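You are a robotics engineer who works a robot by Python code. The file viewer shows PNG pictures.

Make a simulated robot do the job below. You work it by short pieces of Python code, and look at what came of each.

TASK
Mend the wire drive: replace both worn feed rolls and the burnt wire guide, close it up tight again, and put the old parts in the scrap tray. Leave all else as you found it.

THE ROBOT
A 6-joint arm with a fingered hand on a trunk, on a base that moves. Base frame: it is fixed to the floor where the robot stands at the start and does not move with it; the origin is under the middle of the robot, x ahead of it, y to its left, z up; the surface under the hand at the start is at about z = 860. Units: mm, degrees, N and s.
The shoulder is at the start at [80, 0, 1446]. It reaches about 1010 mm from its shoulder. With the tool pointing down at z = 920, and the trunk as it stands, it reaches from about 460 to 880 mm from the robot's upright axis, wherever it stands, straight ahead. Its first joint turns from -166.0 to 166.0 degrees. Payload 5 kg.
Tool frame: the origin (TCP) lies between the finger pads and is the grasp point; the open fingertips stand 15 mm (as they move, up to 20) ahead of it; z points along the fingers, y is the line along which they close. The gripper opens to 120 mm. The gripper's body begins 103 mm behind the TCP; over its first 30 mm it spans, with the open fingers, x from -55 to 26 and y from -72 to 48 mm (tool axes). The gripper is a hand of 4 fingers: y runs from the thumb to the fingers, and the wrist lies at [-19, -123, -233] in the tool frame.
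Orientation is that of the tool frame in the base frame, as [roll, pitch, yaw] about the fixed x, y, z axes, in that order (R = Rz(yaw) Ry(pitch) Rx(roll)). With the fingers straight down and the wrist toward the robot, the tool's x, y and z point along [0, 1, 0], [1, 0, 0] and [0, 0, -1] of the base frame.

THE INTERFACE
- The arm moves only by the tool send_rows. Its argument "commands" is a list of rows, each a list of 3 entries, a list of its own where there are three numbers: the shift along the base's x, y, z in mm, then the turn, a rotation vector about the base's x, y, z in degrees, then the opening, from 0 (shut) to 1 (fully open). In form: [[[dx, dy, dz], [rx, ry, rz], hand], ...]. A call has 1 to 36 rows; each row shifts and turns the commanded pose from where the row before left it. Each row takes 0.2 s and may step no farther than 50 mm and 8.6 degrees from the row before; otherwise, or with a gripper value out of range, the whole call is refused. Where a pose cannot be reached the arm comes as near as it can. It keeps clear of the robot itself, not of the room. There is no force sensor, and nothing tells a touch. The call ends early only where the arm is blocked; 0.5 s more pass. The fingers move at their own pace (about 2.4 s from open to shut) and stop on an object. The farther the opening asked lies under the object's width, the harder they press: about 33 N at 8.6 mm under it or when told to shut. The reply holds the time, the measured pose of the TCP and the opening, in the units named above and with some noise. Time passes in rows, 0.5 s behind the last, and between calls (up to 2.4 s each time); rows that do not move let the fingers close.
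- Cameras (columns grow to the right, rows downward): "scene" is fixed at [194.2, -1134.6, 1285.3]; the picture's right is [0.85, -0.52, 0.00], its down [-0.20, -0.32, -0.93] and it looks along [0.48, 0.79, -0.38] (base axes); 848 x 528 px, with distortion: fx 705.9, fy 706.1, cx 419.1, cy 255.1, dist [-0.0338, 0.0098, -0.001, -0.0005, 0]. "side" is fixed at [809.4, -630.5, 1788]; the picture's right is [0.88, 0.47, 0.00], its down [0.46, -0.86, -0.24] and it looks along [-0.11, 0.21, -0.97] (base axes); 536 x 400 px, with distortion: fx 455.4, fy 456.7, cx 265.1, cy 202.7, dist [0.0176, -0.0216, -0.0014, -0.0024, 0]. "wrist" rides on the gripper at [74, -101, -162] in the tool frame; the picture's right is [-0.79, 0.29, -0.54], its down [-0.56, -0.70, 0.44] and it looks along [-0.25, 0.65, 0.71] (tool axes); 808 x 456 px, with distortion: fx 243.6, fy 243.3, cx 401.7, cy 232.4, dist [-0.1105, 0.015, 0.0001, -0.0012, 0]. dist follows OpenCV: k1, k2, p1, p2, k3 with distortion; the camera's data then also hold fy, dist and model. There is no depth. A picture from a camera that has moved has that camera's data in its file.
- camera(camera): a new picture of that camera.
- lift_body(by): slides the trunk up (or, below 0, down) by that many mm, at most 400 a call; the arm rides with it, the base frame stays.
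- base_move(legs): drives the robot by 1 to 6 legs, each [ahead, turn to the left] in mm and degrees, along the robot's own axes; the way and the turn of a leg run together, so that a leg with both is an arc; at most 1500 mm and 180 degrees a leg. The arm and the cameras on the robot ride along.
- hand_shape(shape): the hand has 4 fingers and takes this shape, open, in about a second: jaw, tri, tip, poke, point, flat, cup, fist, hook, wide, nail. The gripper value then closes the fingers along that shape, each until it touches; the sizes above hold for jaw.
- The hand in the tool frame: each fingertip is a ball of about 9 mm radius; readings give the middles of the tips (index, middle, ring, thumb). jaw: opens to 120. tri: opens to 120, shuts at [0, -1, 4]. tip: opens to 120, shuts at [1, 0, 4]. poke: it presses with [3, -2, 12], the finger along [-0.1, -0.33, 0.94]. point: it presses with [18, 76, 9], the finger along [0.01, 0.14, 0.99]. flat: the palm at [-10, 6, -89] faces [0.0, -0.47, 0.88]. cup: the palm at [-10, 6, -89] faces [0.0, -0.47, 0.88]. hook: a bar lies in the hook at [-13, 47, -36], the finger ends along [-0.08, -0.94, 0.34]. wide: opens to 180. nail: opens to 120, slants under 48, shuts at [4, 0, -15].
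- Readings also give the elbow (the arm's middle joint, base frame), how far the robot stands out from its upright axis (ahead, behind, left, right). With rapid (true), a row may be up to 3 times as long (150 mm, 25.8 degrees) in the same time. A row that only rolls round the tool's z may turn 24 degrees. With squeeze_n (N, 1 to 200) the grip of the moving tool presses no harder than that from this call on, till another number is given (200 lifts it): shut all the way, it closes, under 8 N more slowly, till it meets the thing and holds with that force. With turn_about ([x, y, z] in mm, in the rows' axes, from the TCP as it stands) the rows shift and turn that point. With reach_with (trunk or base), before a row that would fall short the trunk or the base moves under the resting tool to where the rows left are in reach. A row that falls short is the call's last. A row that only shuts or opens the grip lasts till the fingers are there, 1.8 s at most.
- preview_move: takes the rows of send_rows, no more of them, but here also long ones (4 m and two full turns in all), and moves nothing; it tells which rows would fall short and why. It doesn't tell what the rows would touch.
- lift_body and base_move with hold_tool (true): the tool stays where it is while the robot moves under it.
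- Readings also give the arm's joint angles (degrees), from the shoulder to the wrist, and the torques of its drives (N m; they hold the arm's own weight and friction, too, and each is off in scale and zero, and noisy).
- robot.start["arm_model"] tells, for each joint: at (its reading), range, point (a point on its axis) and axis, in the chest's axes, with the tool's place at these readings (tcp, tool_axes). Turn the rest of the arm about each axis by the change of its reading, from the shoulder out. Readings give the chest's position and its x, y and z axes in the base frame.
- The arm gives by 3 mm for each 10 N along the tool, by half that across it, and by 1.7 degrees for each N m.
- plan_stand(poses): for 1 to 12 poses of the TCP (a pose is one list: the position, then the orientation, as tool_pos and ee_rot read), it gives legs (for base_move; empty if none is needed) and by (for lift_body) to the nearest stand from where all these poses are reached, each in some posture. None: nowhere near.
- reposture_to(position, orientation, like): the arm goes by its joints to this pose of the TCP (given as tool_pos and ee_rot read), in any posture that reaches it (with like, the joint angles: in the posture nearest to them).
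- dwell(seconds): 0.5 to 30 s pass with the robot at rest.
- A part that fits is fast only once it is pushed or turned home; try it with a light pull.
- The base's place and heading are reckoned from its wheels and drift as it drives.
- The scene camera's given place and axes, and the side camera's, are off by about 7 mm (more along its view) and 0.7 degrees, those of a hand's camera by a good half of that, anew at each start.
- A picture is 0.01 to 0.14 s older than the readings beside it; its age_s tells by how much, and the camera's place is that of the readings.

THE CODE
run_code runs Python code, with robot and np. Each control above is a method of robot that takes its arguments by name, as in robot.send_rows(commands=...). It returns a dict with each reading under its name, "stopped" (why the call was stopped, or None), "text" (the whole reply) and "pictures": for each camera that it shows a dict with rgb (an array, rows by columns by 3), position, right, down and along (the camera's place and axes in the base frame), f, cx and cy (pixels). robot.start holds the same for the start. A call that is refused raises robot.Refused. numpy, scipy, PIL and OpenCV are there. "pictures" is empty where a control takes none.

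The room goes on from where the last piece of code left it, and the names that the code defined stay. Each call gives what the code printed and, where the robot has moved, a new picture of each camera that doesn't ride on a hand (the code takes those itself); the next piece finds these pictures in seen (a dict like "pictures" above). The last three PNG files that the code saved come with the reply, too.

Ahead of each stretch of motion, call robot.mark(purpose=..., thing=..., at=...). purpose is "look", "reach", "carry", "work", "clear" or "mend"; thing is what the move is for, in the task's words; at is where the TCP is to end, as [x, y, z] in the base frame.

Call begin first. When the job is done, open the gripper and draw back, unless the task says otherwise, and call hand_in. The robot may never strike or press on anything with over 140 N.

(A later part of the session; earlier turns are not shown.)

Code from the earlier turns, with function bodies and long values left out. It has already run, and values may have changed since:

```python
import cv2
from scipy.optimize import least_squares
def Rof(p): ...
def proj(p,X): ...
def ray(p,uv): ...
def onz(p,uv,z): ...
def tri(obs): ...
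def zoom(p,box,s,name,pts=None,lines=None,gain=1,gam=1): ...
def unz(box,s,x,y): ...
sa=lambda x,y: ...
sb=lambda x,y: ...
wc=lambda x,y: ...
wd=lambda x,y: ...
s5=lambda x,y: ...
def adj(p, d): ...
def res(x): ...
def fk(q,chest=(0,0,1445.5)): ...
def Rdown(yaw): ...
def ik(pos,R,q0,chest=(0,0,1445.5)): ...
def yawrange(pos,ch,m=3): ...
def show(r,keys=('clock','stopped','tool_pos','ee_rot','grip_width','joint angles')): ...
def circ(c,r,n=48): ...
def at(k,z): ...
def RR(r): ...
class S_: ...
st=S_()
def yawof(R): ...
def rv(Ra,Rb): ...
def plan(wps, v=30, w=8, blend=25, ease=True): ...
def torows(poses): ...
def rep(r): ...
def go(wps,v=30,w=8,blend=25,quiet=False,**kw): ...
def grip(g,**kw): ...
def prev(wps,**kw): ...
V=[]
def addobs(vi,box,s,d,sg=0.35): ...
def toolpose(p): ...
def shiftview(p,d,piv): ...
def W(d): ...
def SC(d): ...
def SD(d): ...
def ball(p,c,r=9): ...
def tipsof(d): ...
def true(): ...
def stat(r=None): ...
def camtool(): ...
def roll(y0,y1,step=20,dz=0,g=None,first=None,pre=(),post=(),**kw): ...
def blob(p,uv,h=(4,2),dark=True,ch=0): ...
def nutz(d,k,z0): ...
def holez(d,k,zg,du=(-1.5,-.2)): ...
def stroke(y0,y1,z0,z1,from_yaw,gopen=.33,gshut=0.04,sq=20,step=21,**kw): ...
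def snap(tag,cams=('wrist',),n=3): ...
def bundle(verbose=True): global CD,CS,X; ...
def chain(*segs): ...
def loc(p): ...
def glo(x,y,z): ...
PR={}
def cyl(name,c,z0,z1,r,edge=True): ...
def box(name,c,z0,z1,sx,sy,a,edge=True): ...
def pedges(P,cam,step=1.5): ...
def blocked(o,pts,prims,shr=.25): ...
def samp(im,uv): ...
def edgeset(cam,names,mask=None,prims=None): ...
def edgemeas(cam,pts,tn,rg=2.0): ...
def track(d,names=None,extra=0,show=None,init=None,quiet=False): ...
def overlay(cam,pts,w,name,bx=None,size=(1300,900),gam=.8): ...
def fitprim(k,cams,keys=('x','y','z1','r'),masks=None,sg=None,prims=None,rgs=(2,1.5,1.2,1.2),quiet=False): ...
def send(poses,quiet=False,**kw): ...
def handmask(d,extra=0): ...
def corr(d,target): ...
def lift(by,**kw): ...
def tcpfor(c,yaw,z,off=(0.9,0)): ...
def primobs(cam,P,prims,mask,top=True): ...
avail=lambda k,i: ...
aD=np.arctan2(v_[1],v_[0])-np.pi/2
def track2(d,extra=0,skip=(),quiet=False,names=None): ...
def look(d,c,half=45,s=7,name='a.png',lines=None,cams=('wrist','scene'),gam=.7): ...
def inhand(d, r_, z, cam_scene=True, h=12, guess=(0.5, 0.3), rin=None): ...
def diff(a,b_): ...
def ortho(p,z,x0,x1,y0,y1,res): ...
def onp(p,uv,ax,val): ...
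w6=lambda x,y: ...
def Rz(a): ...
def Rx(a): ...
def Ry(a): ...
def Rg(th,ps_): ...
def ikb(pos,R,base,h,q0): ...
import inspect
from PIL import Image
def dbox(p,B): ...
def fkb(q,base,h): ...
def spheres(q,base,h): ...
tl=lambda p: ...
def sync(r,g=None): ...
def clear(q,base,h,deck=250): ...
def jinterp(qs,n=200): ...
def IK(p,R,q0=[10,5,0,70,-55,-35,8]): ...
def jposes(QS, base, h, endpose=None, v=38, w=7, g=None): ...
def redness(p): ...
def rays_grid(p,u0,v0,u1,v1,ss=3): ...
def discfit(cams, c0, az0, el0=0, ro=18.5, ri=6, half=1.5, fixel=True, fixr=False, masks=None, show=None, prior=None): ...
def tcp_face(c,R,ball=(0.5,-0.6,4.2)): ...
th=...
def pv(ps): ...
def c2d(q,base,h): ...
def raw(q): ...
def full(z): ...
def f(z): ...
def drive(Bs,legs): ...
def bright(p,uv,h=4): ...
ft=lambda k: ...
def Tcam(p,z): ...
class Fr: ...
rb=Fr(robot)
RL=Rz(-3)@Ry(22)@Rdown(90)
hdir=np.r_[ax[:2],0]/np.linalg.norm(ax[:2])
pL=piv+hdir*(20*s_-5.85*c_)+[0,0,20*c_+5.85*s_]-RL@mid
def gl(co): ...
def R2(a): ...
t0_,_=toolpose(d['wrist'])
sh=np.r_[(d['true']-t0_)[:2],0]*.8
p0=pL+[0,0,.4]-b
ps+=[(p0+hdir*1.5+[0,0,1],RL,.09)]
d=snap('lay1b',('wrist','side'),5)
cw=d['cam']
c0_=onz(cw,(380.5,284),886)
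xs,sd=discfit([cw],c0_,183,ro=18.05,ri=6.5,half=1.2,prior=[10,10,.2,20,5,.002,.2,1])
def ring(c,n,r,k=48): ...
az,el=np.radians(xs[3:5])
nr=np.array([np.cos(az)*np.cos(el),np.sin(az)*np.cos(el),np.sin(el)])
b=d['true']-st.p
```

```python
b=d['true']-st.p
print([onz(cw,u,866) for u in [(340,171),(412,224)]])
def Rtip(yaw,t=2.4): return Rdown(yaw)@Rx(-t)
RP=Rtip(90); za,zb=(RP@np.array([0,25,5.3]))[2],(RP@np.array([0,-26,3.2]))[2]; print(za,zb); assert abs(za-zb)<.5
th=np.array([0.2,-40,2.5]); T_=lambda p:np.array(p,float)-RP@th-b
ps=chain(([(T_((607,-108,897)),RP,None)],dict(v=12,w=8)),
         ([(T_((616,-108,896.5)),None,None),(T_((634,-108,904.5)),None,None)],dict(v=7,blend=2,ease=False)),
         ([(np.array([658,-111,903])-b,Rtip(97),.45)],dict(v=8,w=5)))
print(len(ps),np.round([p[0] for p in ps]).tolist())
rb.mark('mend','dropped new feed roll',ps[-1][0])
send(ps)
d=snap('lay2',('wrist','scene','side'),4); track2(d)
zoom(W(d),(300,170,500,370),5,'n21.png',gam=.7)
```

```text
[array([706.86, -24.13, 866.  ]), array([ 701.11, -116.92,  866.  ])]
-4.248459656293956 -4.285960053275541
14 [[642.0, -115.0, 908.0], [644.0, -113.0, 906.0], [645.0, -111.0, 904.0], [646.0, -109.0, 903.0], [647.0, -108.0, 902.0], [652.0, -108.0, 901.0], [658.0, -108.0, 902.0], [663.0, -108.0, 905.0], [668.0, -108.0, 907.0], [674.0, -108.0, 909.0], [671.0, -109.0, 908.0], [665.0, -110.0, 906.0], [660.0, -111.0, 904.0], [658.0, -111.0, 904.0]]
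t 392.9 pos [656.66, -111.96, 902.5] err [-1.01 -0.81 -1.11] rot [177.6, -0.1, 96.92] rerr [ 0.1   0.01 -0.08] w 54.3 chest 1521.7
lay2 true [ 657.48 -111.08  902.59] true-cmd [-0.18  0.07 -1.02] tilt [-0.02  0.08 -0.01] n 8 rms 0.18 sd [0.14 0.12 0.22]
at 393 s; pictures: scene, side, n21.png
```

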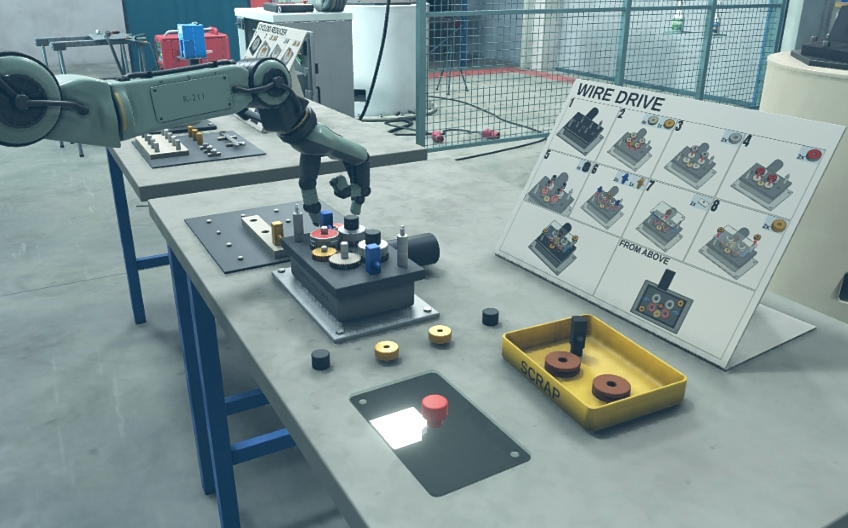

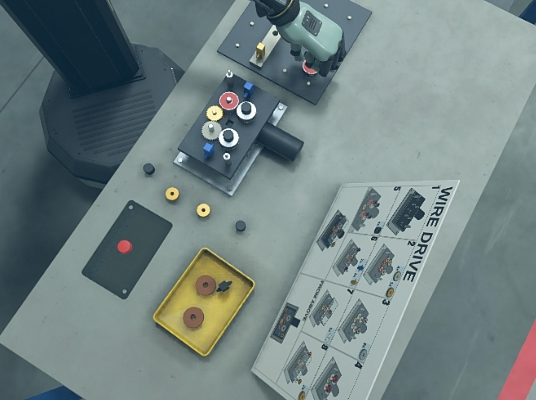

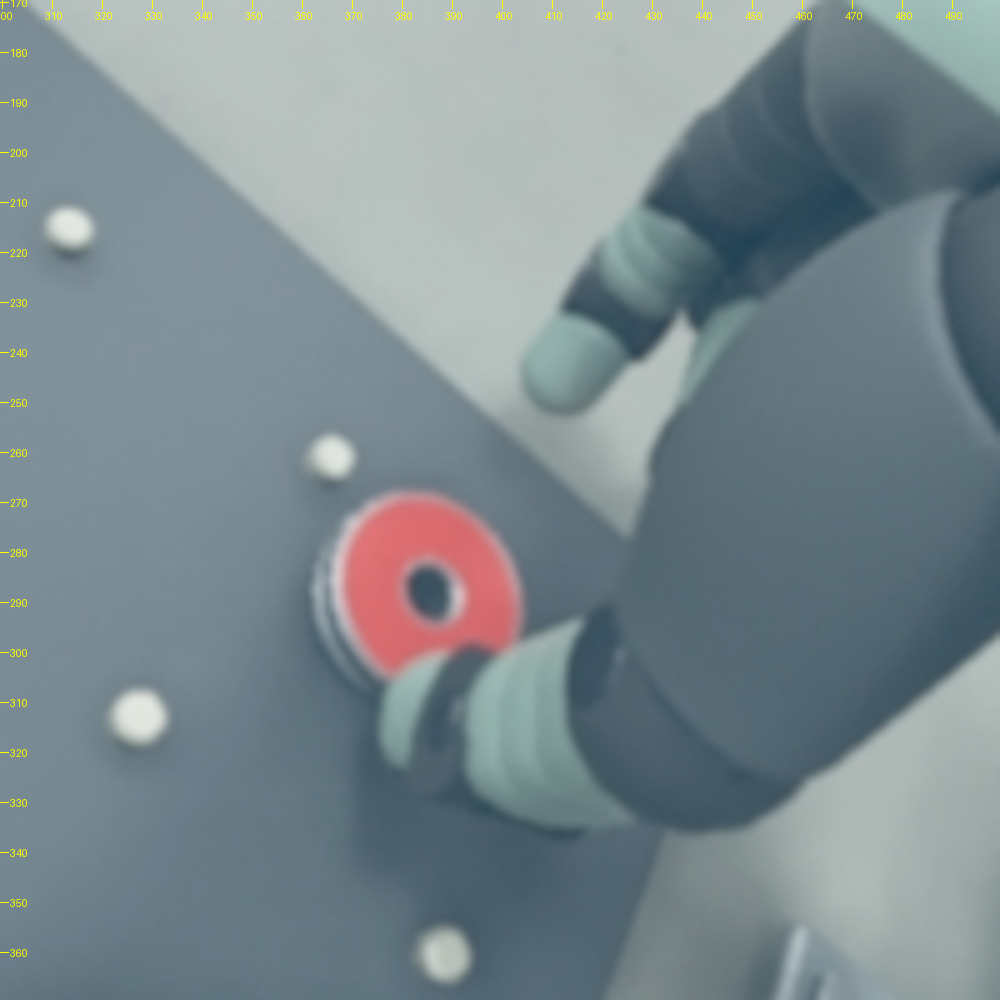

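```python
cw=d['cam']; m=np.zeros((456,808),np.uint8); cv2.fillPoly(m,[np.array([(372,312),(378,302),(386,298),(394,297),(402,298),(420,290),(430,260),(470,260),(470,345),(372,345)],np.int32)],1)
xs,sd=discfit([cw],onz(cw,(386,288),877.7),0,90,ro=18.05,ri=6.3,half=1.15,masks=[m],prior=[3,3,.01,.01,.01,2,2,1]); print(xs); cN=xs[:3].copy()
seen_g=set()
for v in V:
    r=v['r']
    if r and r.get('shape')=='tri':
        key=round(r['grip_width']/4)
        if key not in seen_g: seen_g.add(key); print(v['tag'],r['grip_width'],r['fingertips'])
def dprim(p,P):
    if P['t']=='c': dr=np.linalg.norm(p[:2]-P['c'])-P['r']
    else: l=np.abs(R2(-P['a'])@(p[:2]-P['c']))-P['s']; dr=np.linalg.norm(np.maximum(l,0))+min(l.max(),0)
    dz=max(P['z0']-p[2],p[2]-P['z1']); return np.hypot(max(dr,0),max(dz,0))+min(max(dr,dz),0)
print(list(PR))
shR=np.array([546.62,-366.27])
for yaw in (150,158,165,172,180):
    out=[]
    for nm,l,rr in (('i',(11,30,0),9),('m',(-11,30,0),9),('t',(0,-32,0),9.5)):
        for up,dy,r2 in ((0,0,rr),(16,4,10.5)):
            p=np.r_[shR,941.7+up]+Rdown(yaw)@(np.array(l)+[0,np.sign(l[1])*dy,0])
            k=min((k for k in PR if k not in('shaftR','gearR','plate')),key=lambda k:dprim(p,PR[k])); out.append((nm,up,k,round(dprim(p,PR[k])-r2,1)))
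    print(yaw,[o for o in out if o[3]<8])
```

```text
[ 650.58 -111.17  877.7     0.     90.     18.45    6.32    1.41]
v1 118.4 [[10.0, 68.0, 3.8], [-11.1, 69.0, 5.0], [-33.2, -9.0, -60.2], [-0.2, -70.6, 1.4]]
v2 69.5 [[11.0, 44.2, 5.2], [-11.4, 43.7, 4.8], [-32.8, -8.1, -66.4], [0.1, -43.9, 3.1]]
v3 43.5 [[11.2, 31.0, 4.7], [-11.0, 30.7, 4.5], [-32.9, -9.2, -66.1], [0.3, -31.1, 3.3]]
B0 38.8 [[10.6, 29.3, 5.5], [-11.3, 28.7, 5.3], [-33.5, -7.9, -65.1], [0.4, -30.7, 4.3]]
B1 16.0 [[11.9, 16.6, 5.6], [-12.9, 16.8, 4.5], [-33.3, -8.0, -70.1], [0.6, -19.4, 3.7]]
Bs 19.0 [[11.6, 15.6, 3.5], [-10.4, 15.9, 3.9], [-33.0, -4.6, -78.0], [0.6, -19.9, 3.4]]
Apark 22.0 [[11.2, 17.0, 4.5], [-12.6, 16.9, 2.9], [-33.7, -5.1, -78.1], [-1.0, -18.9, 3.0]]
['plate', 'body', 'blueL', 'blueR', 'gearL', 'gearR', 'capFL', 'rollFL', 'gearFL', 'capFR', 'rollFR', 'gearFR', 'pinion', 'pin', 'postA', 'postB', 'motor', 'studA', 'studB', 'shaftR', 'shaftL', 'rollL']
150 [('i', 0, 'pinion', np.float64(0.2)), ('m', 0, 'rollFR', np.float64(-1.0)), ('m', 16, 'rollFR', np.float64(6.0))]
158 [('i', 0, 'pinion', np.float64(-0.2)), ('i', 16, 'rollL', np.float64(7.5)), ('m', 0, 'rollFR', np.float64(3.5))]
165 [('i', 0, 'pin', np.float64(-1.5)), ('i', 16, 'rollL', np.float64(7.7)), ('m', 0, 'rollFR', np.float64(7.2))]
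172 [('i', 0, 'pin', np.float64(-4.6)), ('m', 0, 'pinion', np.float64(6.6)), ('t', 0, 'blueR', np.float64(6.9)), ('t', 16, 'blueR', np.float64(6.1))]
180 [('i', 0, 'pin', np.float64(-6.2)), ('i', 16, 'pin', np.float64(7.8)), ('m', 0, 'pinion', np.float64(3.3)), ('t', 0, 'blueR', np.float64(2.5)), ('t', 16, 'blueR', np.float64(1.0))]
at 393 s; pictures: none, as the robot has not moved
```

```python
b=d['true']-st.p
rb.mark('reach','new feed roll',np.r_[cN[:2],879.5])
r=rb.hand_shape(shape='tri'); st.last=r; st.g=1.0; print(r['tool_pos'],st.p,r['fingertips'])
RP=Rtip(97,1.6)
pg=np.r_[cN[:2],0]-RP@np.array([0,0.6,4.4])*[1,1,0]+[0,0,879.9]
ps=plan([(pg+[0,0,14]-b,RP,.55),(pg+[0,0,1.0]-b,RP,.42)],v=3.6,blend=2)
ps=[(p,R,max(.42,1-.09*(i+1))) for i,(p,R,g) in enumerate(ps)]; print(len(ps),[round(p[2],2) for p in ps])
send(ps)
d=snap('T0',('wrist','side'),4); track2(d); print(st.last['fingertips'])
zoom(W(d),(340,200,480,340),6,'n22.png',gam=.7,lines=[proj(d['cam'],circ(cN,20)),proj(d['cam'],circ(cN-[0,0,11.7],20))])
```

```text
[657.06, -111.97, 902.6] [ 657.67 -111.15  903.61] [[10.5, 66.3, 5.2], [-12.3, 62.3, 4.1], [-32.4, -9.3, -65.3], [0.1, -68.7, 2.6]]
8 [0.91, 0.82, 0.73, 0.64, 0.55, 0.46, 0.42, 0.42]
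t 396.0 pos [649.26, -111.62, 881.5] err [-0.79 -0.29 -0.42] rot [178.4, 0.1, 96.72] rerr [-0.1  -0.01 -0.28] w 49.7 chest 1521.7
T0 true [ 651.27 -111.07  881.08] true-cmd [ 1.22  0.26 -0.84] tilt [-0.1   0.02 -0.12] n 8 rms 0.23 sd [0.15 0.12 0.19]
[[11.3, 32.7, 5.4], [-10.8, 33.0, 3.0], [-33.9, -8.9, -65.9], [0.0, -34.1, 3.2]]
at 396 s; pictures: scene, side, n22.png
```

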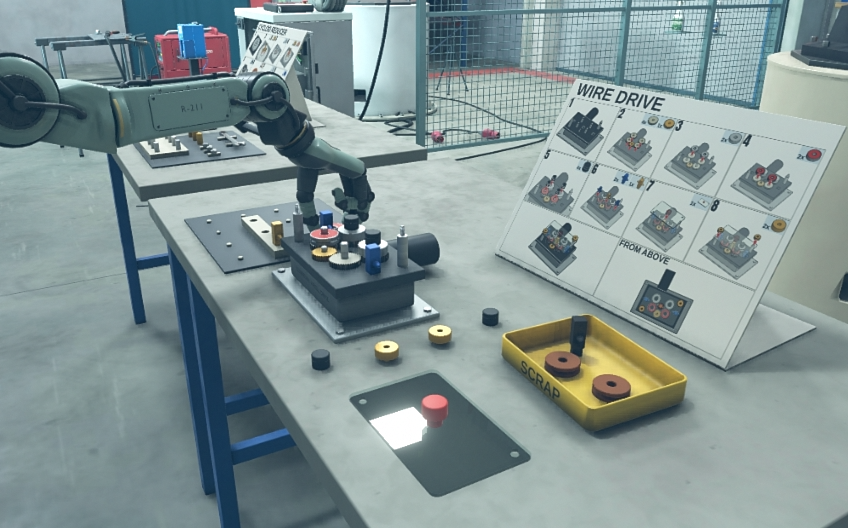

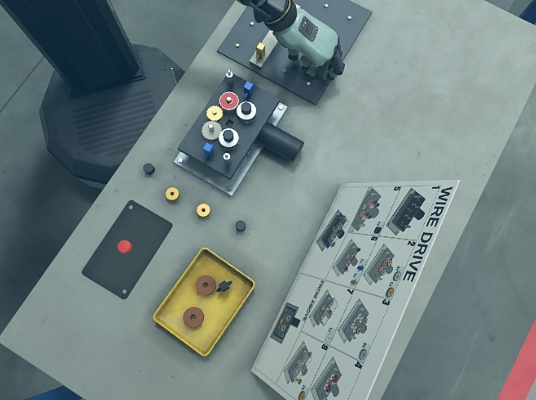

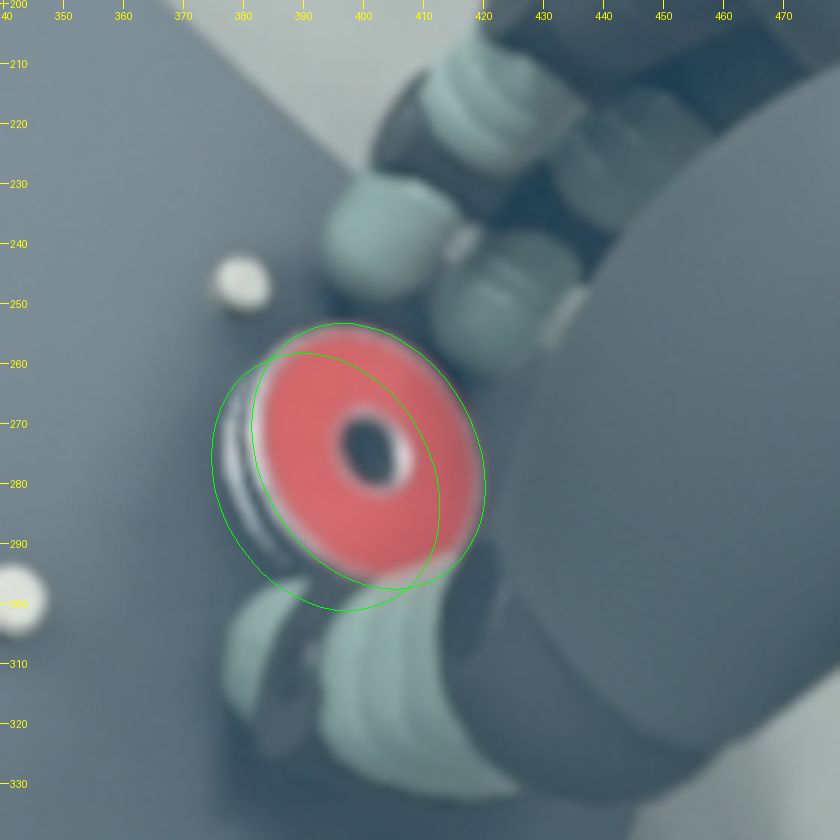

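```python
p1=st.p+[-.4,0,-3.2]
send([(p1,RP,.41),(p1,RP,.39),(p1,RP,0.0)],squeeze_n=15)
d=snap('T1',('wrist',),5); track2(d); print(st.last['fingertips'])
def ringtool(d,zt=1.0,show=None):
    # red ring of the held roll, in the tool frame
    ct=dict(camtool(),rgb=d['wrist']['rgb']); f=np.array(d['r']['fingertips'],float); uv=proj(ct,f)
    m=np.zeros((456,808),np.uint8)
    cv2.fillPoly(m,[np.array([uv[3]+[-13,-10],uv[3]+[-3,-16],uv[3]+[10,-17],uv[3]+[26,-23],(424,275),(426,250),(470,240),(470,340),uv[3]+[-13,25]],np.int32)],1)
    for i in (0,1): cv2.circle(m,tuple(int(round(x)) for x in uv[i]),12,1,-1)
    xs,sd=discfit([ct],[0,0.5,zt],90,-88.4,ro=18.45,ri=6.3,half=1.15,masks=[m],prior=[3,3,.01,.01,.01,2,2,1])
    if show:
        im=ct['rgb'].copy(); im[m>0]//=2; zoom(im,(340,200,480,340),6,show,gam=.7,lines=[proj(ct,circ(xs[:3],xs[5]))])
    return xs
zt=d['true'][2]-877.7; print(zt,ringtool(d,zt,'n23.png'))
```

```text
t 397.5 pos [649.88, -110.64, 879.4] err [0.23 0.69 0.68] rot [178.4, 0.0, 96.72] rerr [ 0.   -0.   -0.28] w 34.9 chest 1521.1
T1 true [ 650.9  -110.48  880.47] true-cmd [1.25 0.85 1.75] tilt [-0.03  0.03 -0.16] n 7 rms 0.25 sd [0.22 0.12 0.29]
[[10.8, 25.5, 5.4], [-10.9, 27.2, 3.4], [-32.6, -7.3, -76.1], [0.0, -23.8, 2.7]]
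2.770472818587564 [ -0.77   2.71   2.77  90.   -88.4   18.55   6.38   1.39]
at 397 s; pictures: scene, side, n23.png
```

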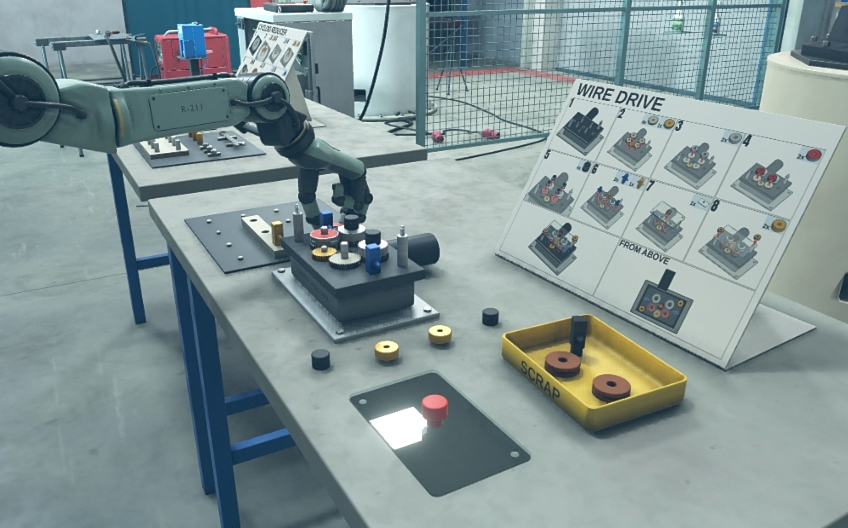

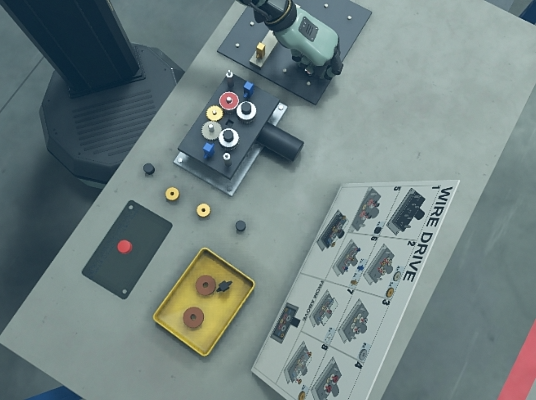

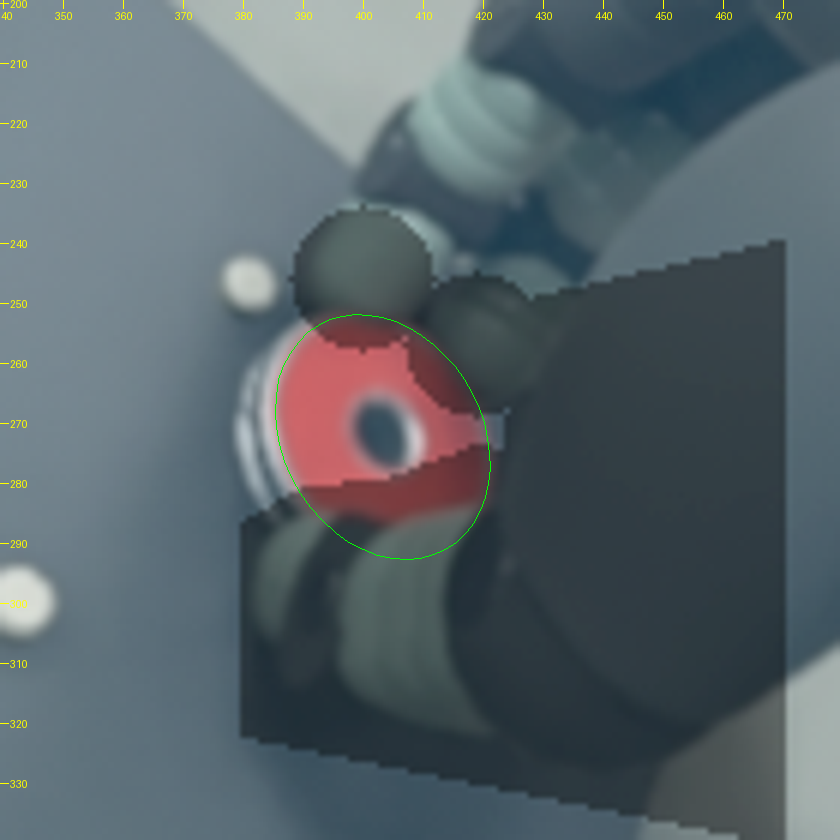

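```python
x_a=ringtool(d,2.77)
rb.mark('carry','new feed roll',np.r_[shR,965])
send([(st.p+[0,0,3],RP,0.0),(st.p+[0,0,8],RP,0.0)])
d=snap('T2',('wrist',),5); track2(d); print(st.last['fingertips'],st.last['clock'])
x_b=ringtool(d,2.77); print(x_a[:3],x_b[:3])
zoom(W(d),(340,200,480,340),6,'n24.png',gam=.7)
```

```text
t 398.4 pos [647.75, -112.1, 885.6] err [-1.9  -0.77 -1.12] rot [178.4, 0.1, 96.72] rerr [-0.1  -0.01 -0.28] w 33.5 chest 1521.5
T2 true [ 649.3  -110.75  885.45] true-cmd [-0.34  0.58 -1.27] tilt [-0.07  0.04 -0.16] n 8 rms 0.26 sd [0.16 0.12 0.2 ]
[[10.8, 25.5, 5.4], [-10.9, 27.2, 3.4], [-33.0, -5.7, -78.4], [0.0, -23.8, 2.7]] 398.4
[-0.77  2.71  2.77] [-0.05  1.73  2.77]
at 398 s; pictures: scene, side, n24.png
```

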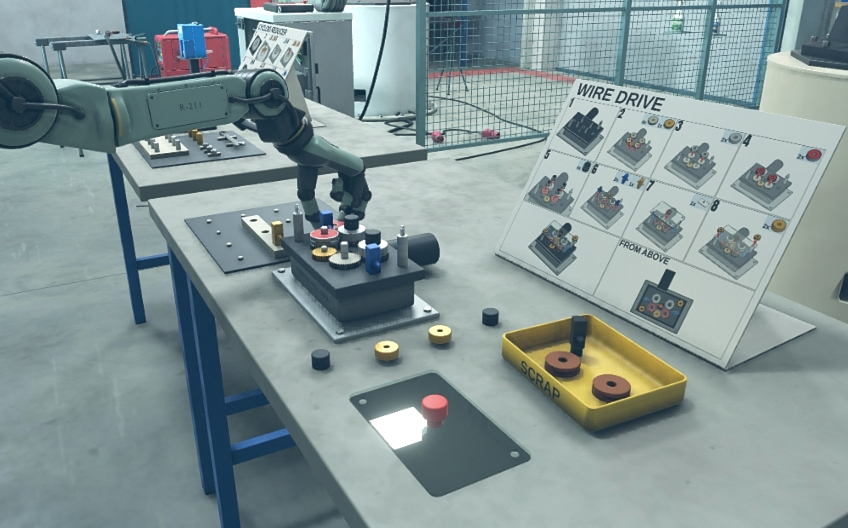

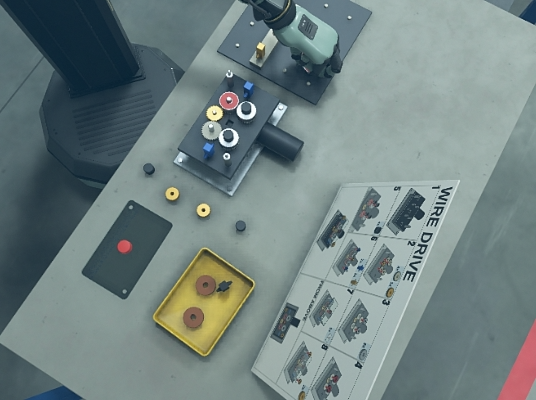

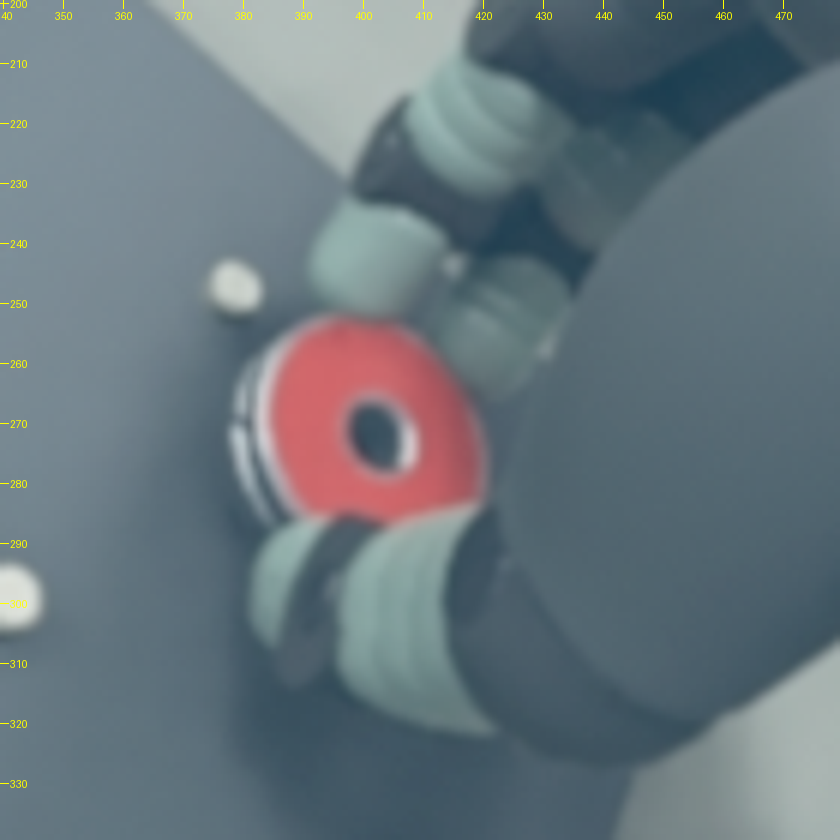

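```python
G={v['tag']:v for v in V}
d3=snap('T3',('wrist',),5); print(ringtool(d3,2.77)[:3])
def shift(a,b_,box):
    A=a['wrist']['rgb'].astype(np.float32); B_=b_['wrist']['rgb'].astype(np.float32); u0,v0,u1,v1=box
    gx,gy=np.meshgrid(np.arange(u0,u1,dtype=np.float32),np.arange(v0,v1,dtype=np.float32))
    def f(s):
        y=np.stack([map_coordinates(B_[:,:,c],[gy+s[1],gx+s[0]],order=3) for c in range(3)],-1); x=A[v0:v1,u0:u1]
        return (y*s[2]+s[3]-x).ravel()
    return least_squares(f,[0.1,0.1,1,0]).x[:2]
from scipy.ndimage import map_coordinates
for a,b_ in (('T1','T2'),('T2','T3')):
    A_,B2=G[a],(d3 if b_=='T3' else G[b_])
    print(a,b_,'bore',shift(A_,B2,(393,262,412,282)),'thumb',shift(A_,B2,(386,290,402,308)),'index',shift(A_,B2,(398,222,420,242)))
Image.fromarray(np.hstack([np.array(zoom(W(v),(370,220,440,330),6,None,gam=.7)) for v in (G['T1'],G['T2'],d3)])).save('n25.png')
```

```text
[-0.05  1.74  2.77]
T1 T2 bore [-0.93  0.29] thumb [-0.07 -0.01] index [-0.19 -0.  ]
T2 T3 bore [0.01 0.02] thumb [-0.01  0.04] index [0.02 0.01]
at 398 s; pictures: n25.png
```

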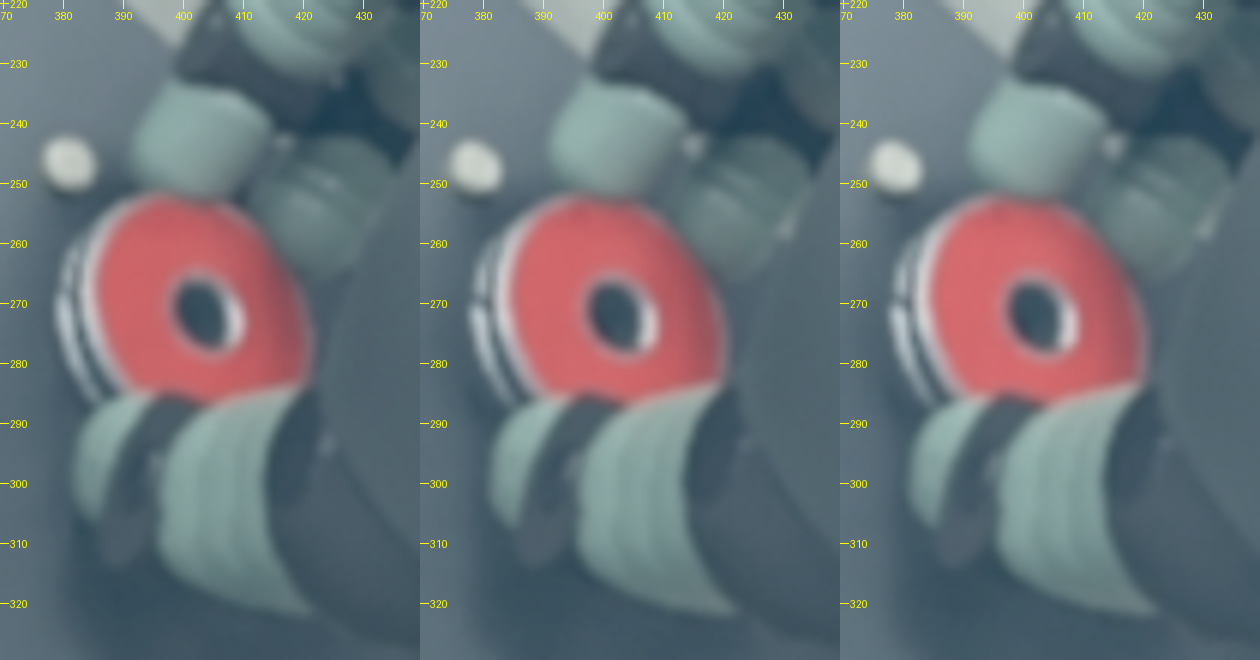

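```python
def ringfree(d,zt):
    ct=dict(camtool(),rgb=d['wrist']['rgb']); f=np.array(d['r']['fingertips'],float); uv=proj(ct,f)
    m=np.zeros((456,808),np.uint8)
    cv2.fillPoly(m,[np.array([uv[3]+[-13,-8],uv[3]+[-3,-13],uv[3]+[10,-14],uv[3]+[26,-18],(424,278),(426,250),(470,240),(470,340),uv[3]+[-13,25]],np.int32)],1)
    Rr=Rx(90)   # turn the frame so that az/el are well conditioned
    c2_=dict(ct,position=Rr@ct['position'],right=Rr@ct['right'],down=Rr@ct['down'],along=Rr@ct['along'])
    xs,sd=discfit([c2_],Rr@np.array([0,1.5,zt]),90,0,ro=18.45,ri=6.35,half=1.15,masks=[m],prior=[3,.01,3,20,20,2,2,1])
    az,el=np.radians(xs[3:5]); n=Rr.T@np.array([np.cos(az)*np.cos(el),np.sin(az)*np.cos(el),np.sin(el)])
    return Rr.T@xs[:3],np.degrees(n[:2]),xs[5:]
for t,z in (('T0',3.4),('T1',2.77),('T2',4.3)): print(t,ringfree(G[t],z))
cl=G['lay0']['cam']
print('holes',[onz(cl,u,880) for u in [(240.8,292.3),(314.4,332.5)]])
print('edges',[onz(cl,u,880) for u in [(224,258.5),(410,360),(199,292),(378,384)]])
zoom(cl,(190,240,430,400),5,'n26.png',gam=.8)
```

```text
T0 (array([ 0.08, -0.71,  3.4 ]), array([-1.51,  1.27]), array([18.52,  6.25,  1.48]))
T1 (array([-0.46,  2.41,  2.77]), array([0.02, 4.05]), array([18.35,  6.38,  1.58]))
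T2 (array([-0.43,  2.53,  4.3 ]), array([-0.28,  2.48]), array([18.43,  6.39,  1.59]))
holes [array([545.68, -13.07, 880.  ]), array([542.58, -77.73, 880.  ])]
edges [array([561.71,  10.67, 880.  ]), array([ 553.55, -168.58,  880.  ]), array([532.23,  12.47, 880.  ]), array([ 524.09, -149.05,  880.  ])]
at 398 s; pictures: n26.png
```

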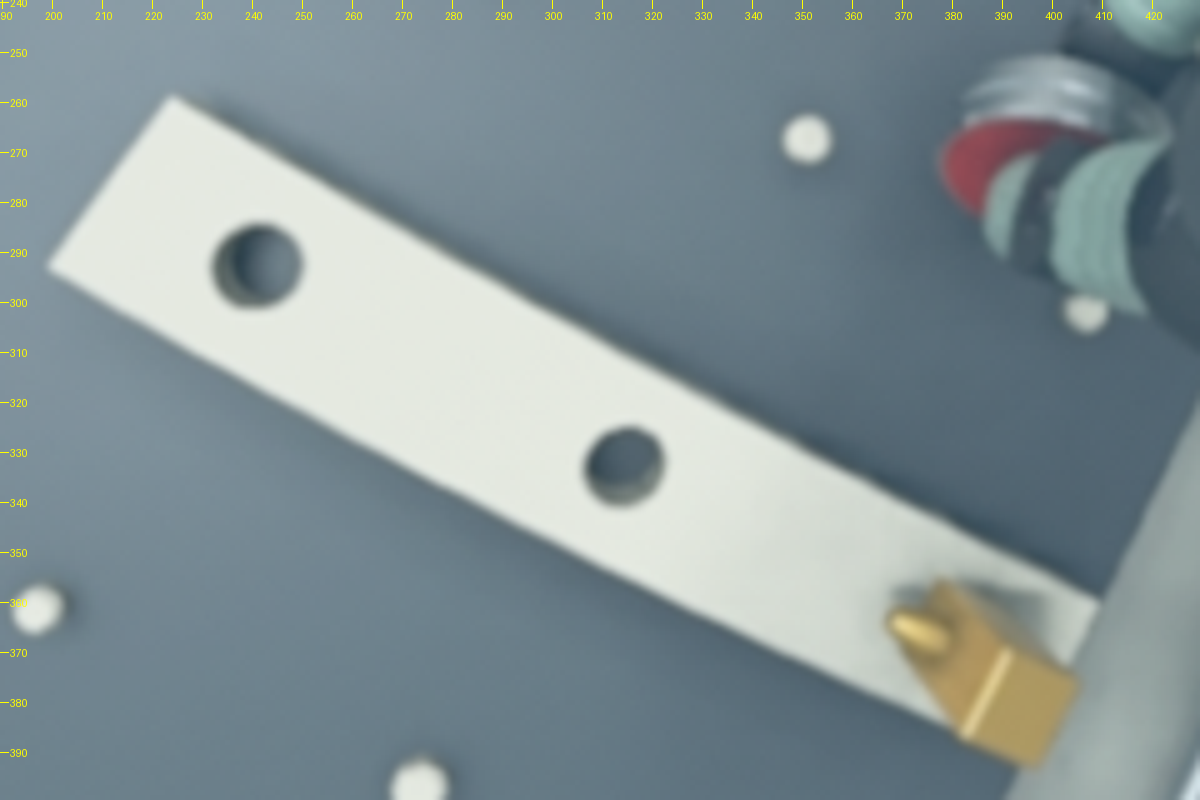

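```python
d=G['T2']; b=d['true']-d['cmd']
RB=Rtip(88,2.0); cB=np.array([542.8,-74,879.7+11.7]); pB=cB-RB@np.array([-.4,2.5,4.3])
rb.mark('mend','new feed roll',pB)
ps=plan([(st.p+[-8,3,19],None,None),(pB+[10,-2,10]-b,RB,None),(pB+[0,0,5]-b,RB,None)],v=14,blend=8)+[(pB+[0,0,2]-b,RB,0.),(pB-b,RB,0.)]
send(ps)
d=snap('T4',('wrist',),5); track2(d); x_=ringtool(d,4.3); print(x_[:3],d['true']+d['trueR']@x_[:3])
zoom(W(d),(320,180,500,360),5,'n27.png',gam=.7)
```

```text
t 401.2 pos [539.83, -75.35, 897.5] err [-0.68 -1.26  0.62] rot [178.2, -0.2, 88.22] rerr [0.21 0.19 0.22] w 31.9 chest 1521.5
T4 true [541.35 -74.86 896.36] true-cmd [ 0.84 -0.77 -0.52] tilt [0.23 0.16 0.19] n 7 rms 0.19 sd [0.18 0.13 0.29]
[-0.94  1.61  4.3 ] [543.07 -75.84 892.11]
at 401 s; pictures: scene, side, n27.png
```

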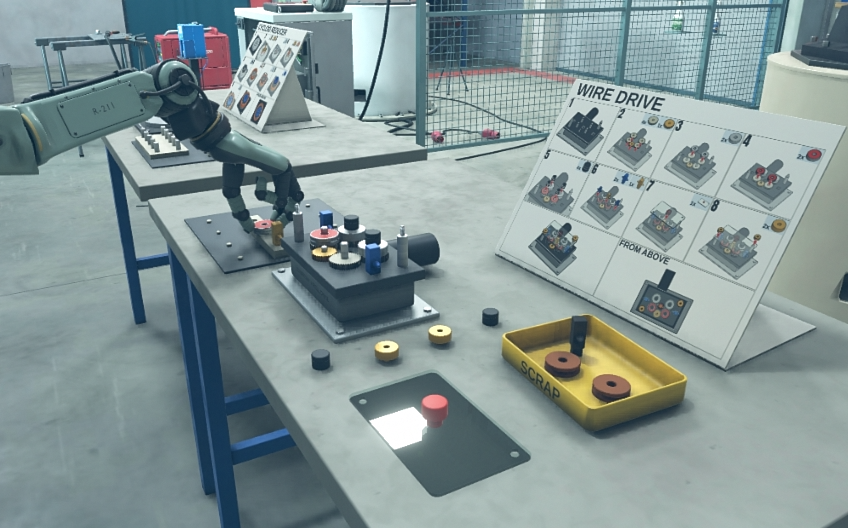

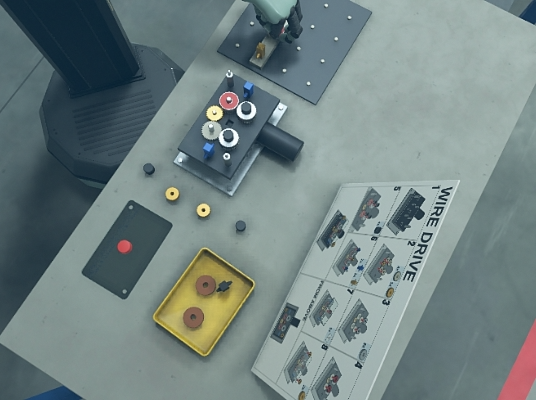

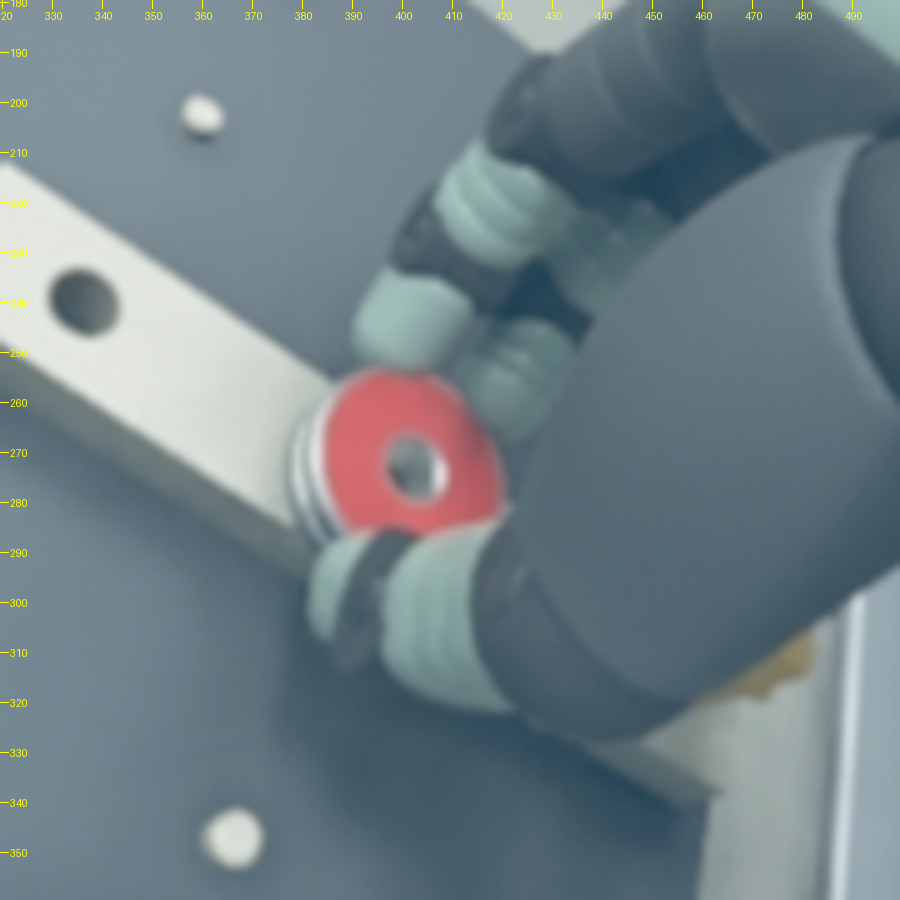

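```python
p1=st.p+[0.8,-.4,0]; p2=p1+[0,0,-5.3]
rb.mark('mend','new feed roll',p2+b)
send([(st.p,RB,.41),(p1+[0,0,-2.5],RB,.41),(p2,RB,.41),(p2,RB,.39),(p2,RB,0.0)],squeeze_n=15)
d=snap('T5',('wrist',),5); track2(d); zt=d['true'][2]-891.4; x_=ringtool(d,zt); print(x_[:3],d['true']+d['trueR']@x_[:3],st.last['fingertips'])
zoom(W(d),(320,180,500,360),5,'n28.png',gam=.7)
```

```text
t 404.6 pos [539.54, -74.84, 892.2] err [-1.77 -0.35  0.62] rot [178.2, -0.2, 88.22] rerr [0.21 0.19 0.22] w 31.2 chest 1521.5
T5 true [541.78 -74.7  891.42] true-cmd [ 0.47 -0.21 -0.16] tilt [0.24 0.18 0.23] n 8 rms 0.22 sd [0.16 0.13 0.25]
[-0.84  0.65  0.02] [542.4  -75.56 891.42] [[10.5, 23.1, 5.0], [-10.9, 24.7, 4.9], [-32.8, -8.2, -71.6], [-0.4, -26.0, 3.1]]
at 405 s; pictures: scene, side, n28.png
```

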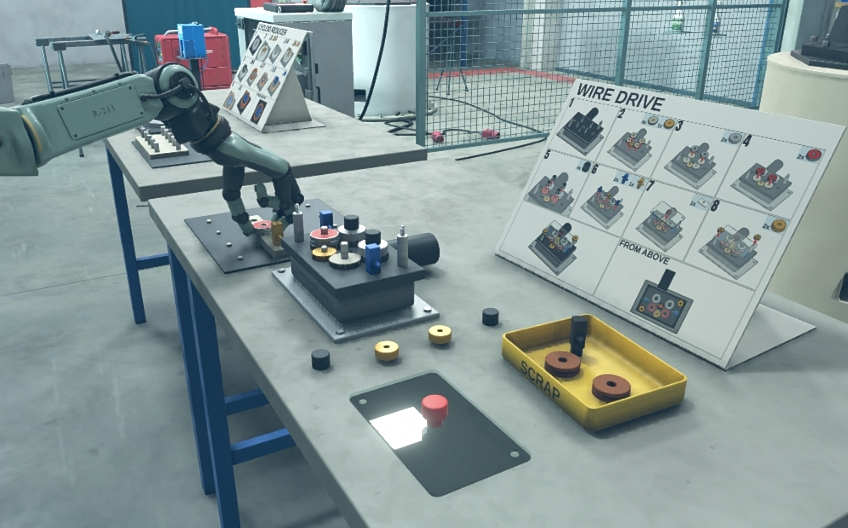

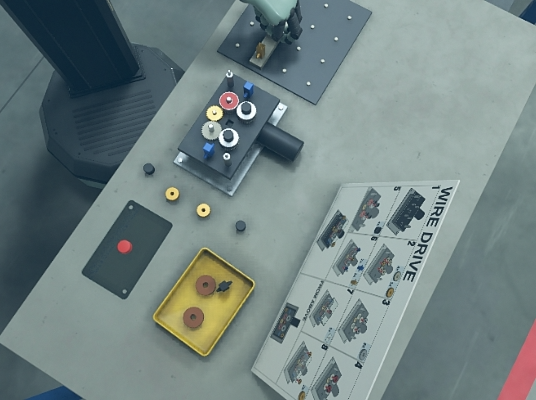

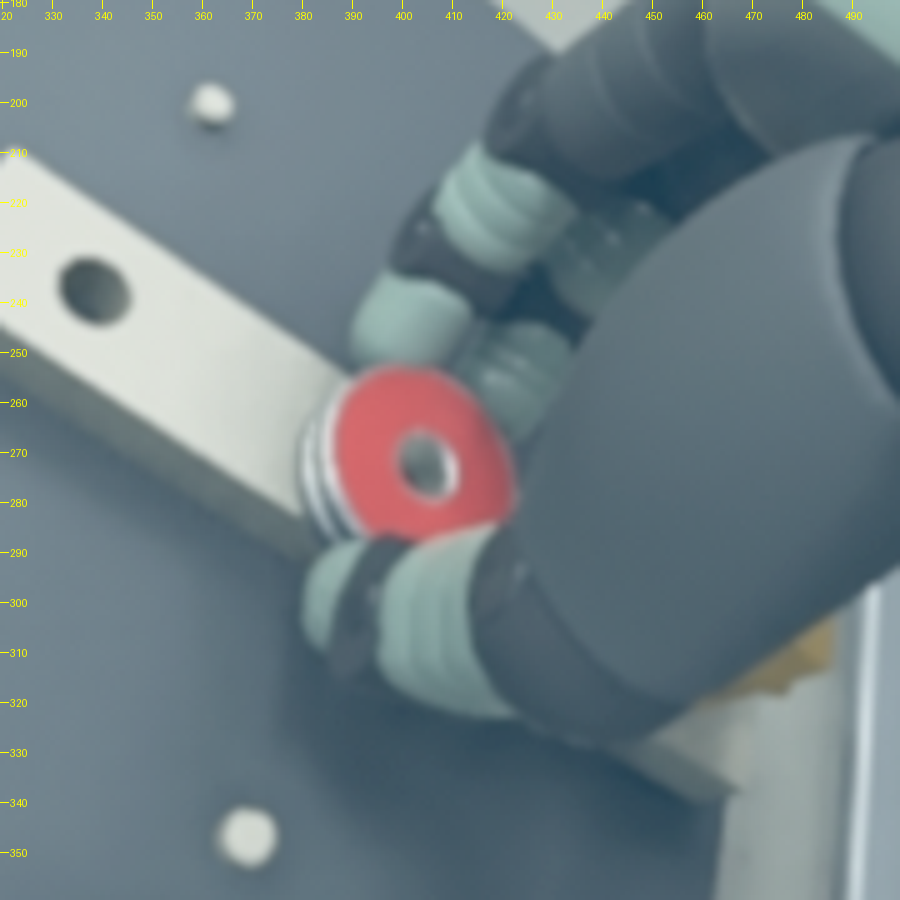

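```python
b=d['true']-d['cmd']; b[2]=-.9; xin=x_[:3].copy(); d5=d
RI=Rtip(159,2.0)
pH=np.r_[shR,953.7+11.7+7]-RI@xin
rb.mark('carry','new feed roll',np.r_[pH[:2],946])
go([(st.p+[0,0,22],None,None)],v=10)
d=snap('T6',('wrist',),3); sft=shift(d5,d,(395,262,414,283)); print('shift',sft,ringtool(d,xin[2])[:3])
if np.linalg.norm(sft)<.6:
    go([((545,-105,985),Rtip(100,2),None),((552,-200,1012),Rtip(122,2),None),((550,-320,1012),Rtip(150,2),None),(pH+[0,0,22]-b,RI,None),(pH-b,RI,None)],v=26,w=6,blend=22)
    d=snap('T7',('wrist','scene'),5); track2(d,extra=26,skip=('shR',)); x_=ringtool(d,xin[2]); print(x_[:3],'roll',d['true']+d['trueR']@x_[:3],'shaft',shR, shift(d5,d,(395,262,414,283)))
    look(d,np.r_[shR,962],50,6,'n29.png');
```

```text
t 405.9 pos [541.32, -75.78, 912.9] err [ 0.01 -1.29 -0.68] rot [178.2, -0.3, 88.22] rerr [0.31 0.19 0.22] w 30.3 chest 1521.5
shift [0.1  0.08] [-0.91  0.67  0.02]
t 409.7 pos [543.72, -366.57, 971.6] err [-1.42 -0.2  -1.69] rot [178.0, 0.0, 159.12] rerr [ 0.   -0.    0.12] w 29.9 chest 1521.5
T7 true [ 544.15 -365.75  972.21] true-cmd [-0.99  0.62 -1.08] tilt [-0.04 -0.03  0.17] n 14 rms 0.31 sd [0.22 0.26 0.31]
[-2.15  0.82  0.02] roll [ 546.45 -365.74  972.22] shaft [ 546.62 -366.27] [0.3 0. ]
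at 410 s; pictures: scene, side, n29.png
```

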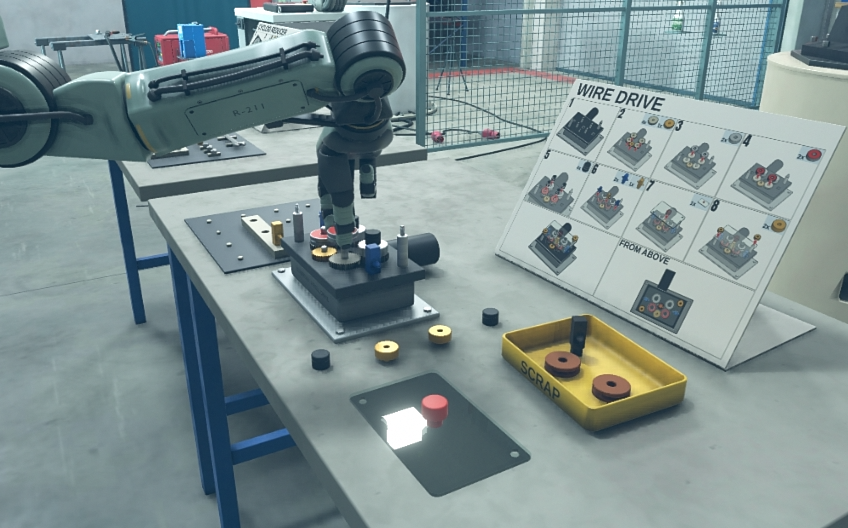

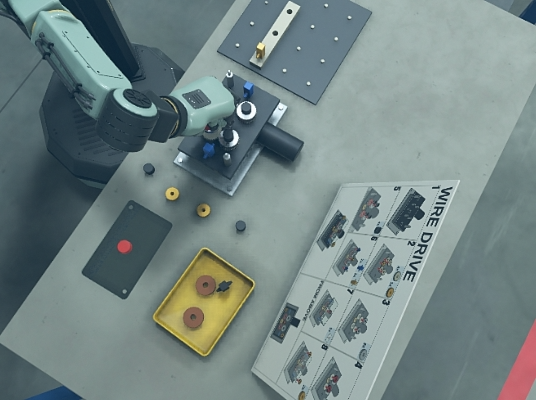

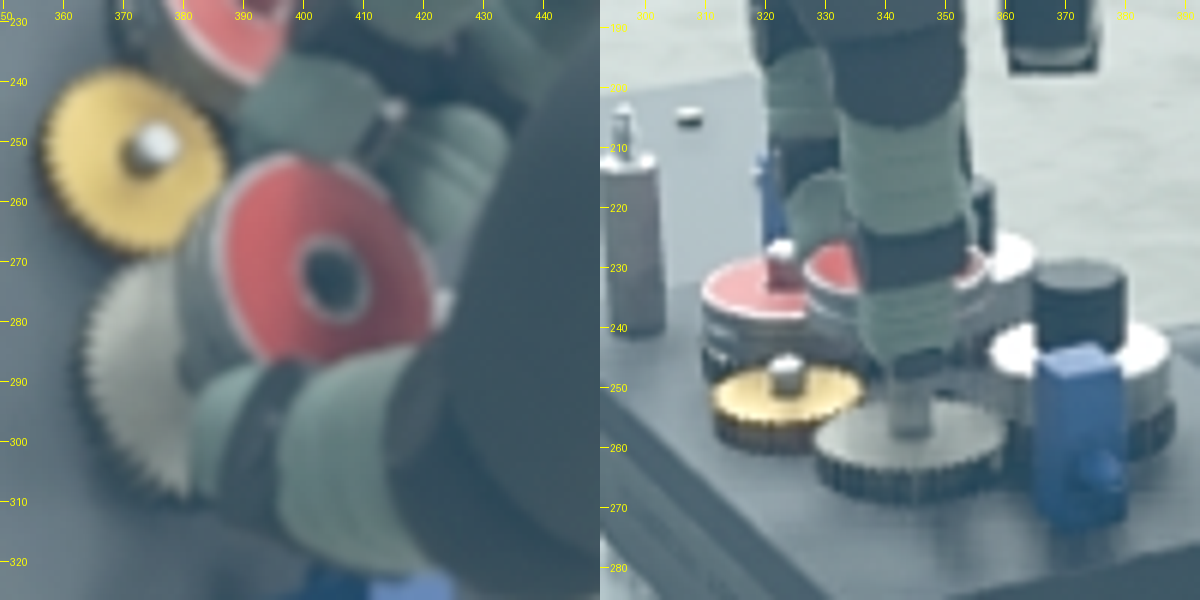

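```python
def borefit(d,z,guess,rin=6.35,dark=False):
    # centre of the red ring's inner edge (edge based), tool frame
    ct=dict(camtool(),rgb=d['wrist']['rgb']); im=ct['rgb'].astype(float); red=(im[:,:,0]-im[:,:,1])/(im[:,:,0]+im[:,:,1]+1)
    c=np.array([guess[0],guess[1],z]); a=np.linspace(0,2*np.pi,48,endpoint=False); e=np.c_[np.cos(a),np.sin(a),0*a]
    for it in range(3):
        rs=np.linspace(4,9.5,56); pr=np.array([map_coordinates(red,proj(ct,c+e*r_)[:,::-1].T,order=3) for r_ in rs])
        rr=[]
        for k in range(48):
            p=pr[:,k]; lo=p[:20].min(); hi=p[-10:].mean(); i=np.where(p<(lo+hi)/2)[0].max(); i=min(i,54); rr.append(rs[i]+.1*((lo+hi)/2-p[i])/(p[i+1]-p[i]+1e-9))
        s=least_squares(lambda x:e[:,:2]@x[:2]+x[2]-np.array(rr),[0,0,rin],loss='soft_l1',f_scale=.15).x; c[:2]+=s[:2]
    return c,s[2]
for t in (d5,V[-2],d): print(t['tag'],borefit(t,0.02,(-.9,.7)))
xin=borefit(d,0.02,(-.9,.7))[0]; c_=d['true']+d['trueR']@xin; print(c_)
tgt=np.r_[shR,953.7+11.7+2.0]; 
send(plan([(st.p+tgt-c_,None,None)],v=3))
d=snap('T8',('wrist','scene'),6); track2(d,extra=26,skip=('shR',)); xin=borefit(d,0.02,xin)[0]; c_=d['true']+d['trueR']@xin; print(xin,c_,c_[:2]-shR)
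look(d,np.r_[shR,962],35,8,'n30.png',lines=[circ(c_,19.7),circ(np.r_[shR,932.8],21.3)]);
```

```text
T5 (array([-1.15,  0.84,  0.02]), np.float64(6.2330494219617965))
T6 (array([-1.32,  0.84,  0.02]), np.float64(6.118720154617422))
T7 (array([-1.27,  0.61,  0.02]), np.float64(6.105770107136096))
[ 545.55 -365.63  972.21]
t 410.7 pos [545.3, -367.8, 968.1] err [-0.9  -0.8  -0.38] rot [178.0, 0.0, 159.12] rerr [ 0.   -0.    0.12] w 29.9 chest 1521.5
T8 true [ 546.12 -367.01  968.24] true-cmd [-0.08 -0.   -0.24] tilt [0.01 0.01 0.12] n 10 rms 0.16 sd [0.26 0.37 0.42]
[-1.35  0.9   0.02] [ 547.71 -366.64  968.25] [ 1.09 -0.37]
at 411 s; pictures: scene, side, n30.png
```

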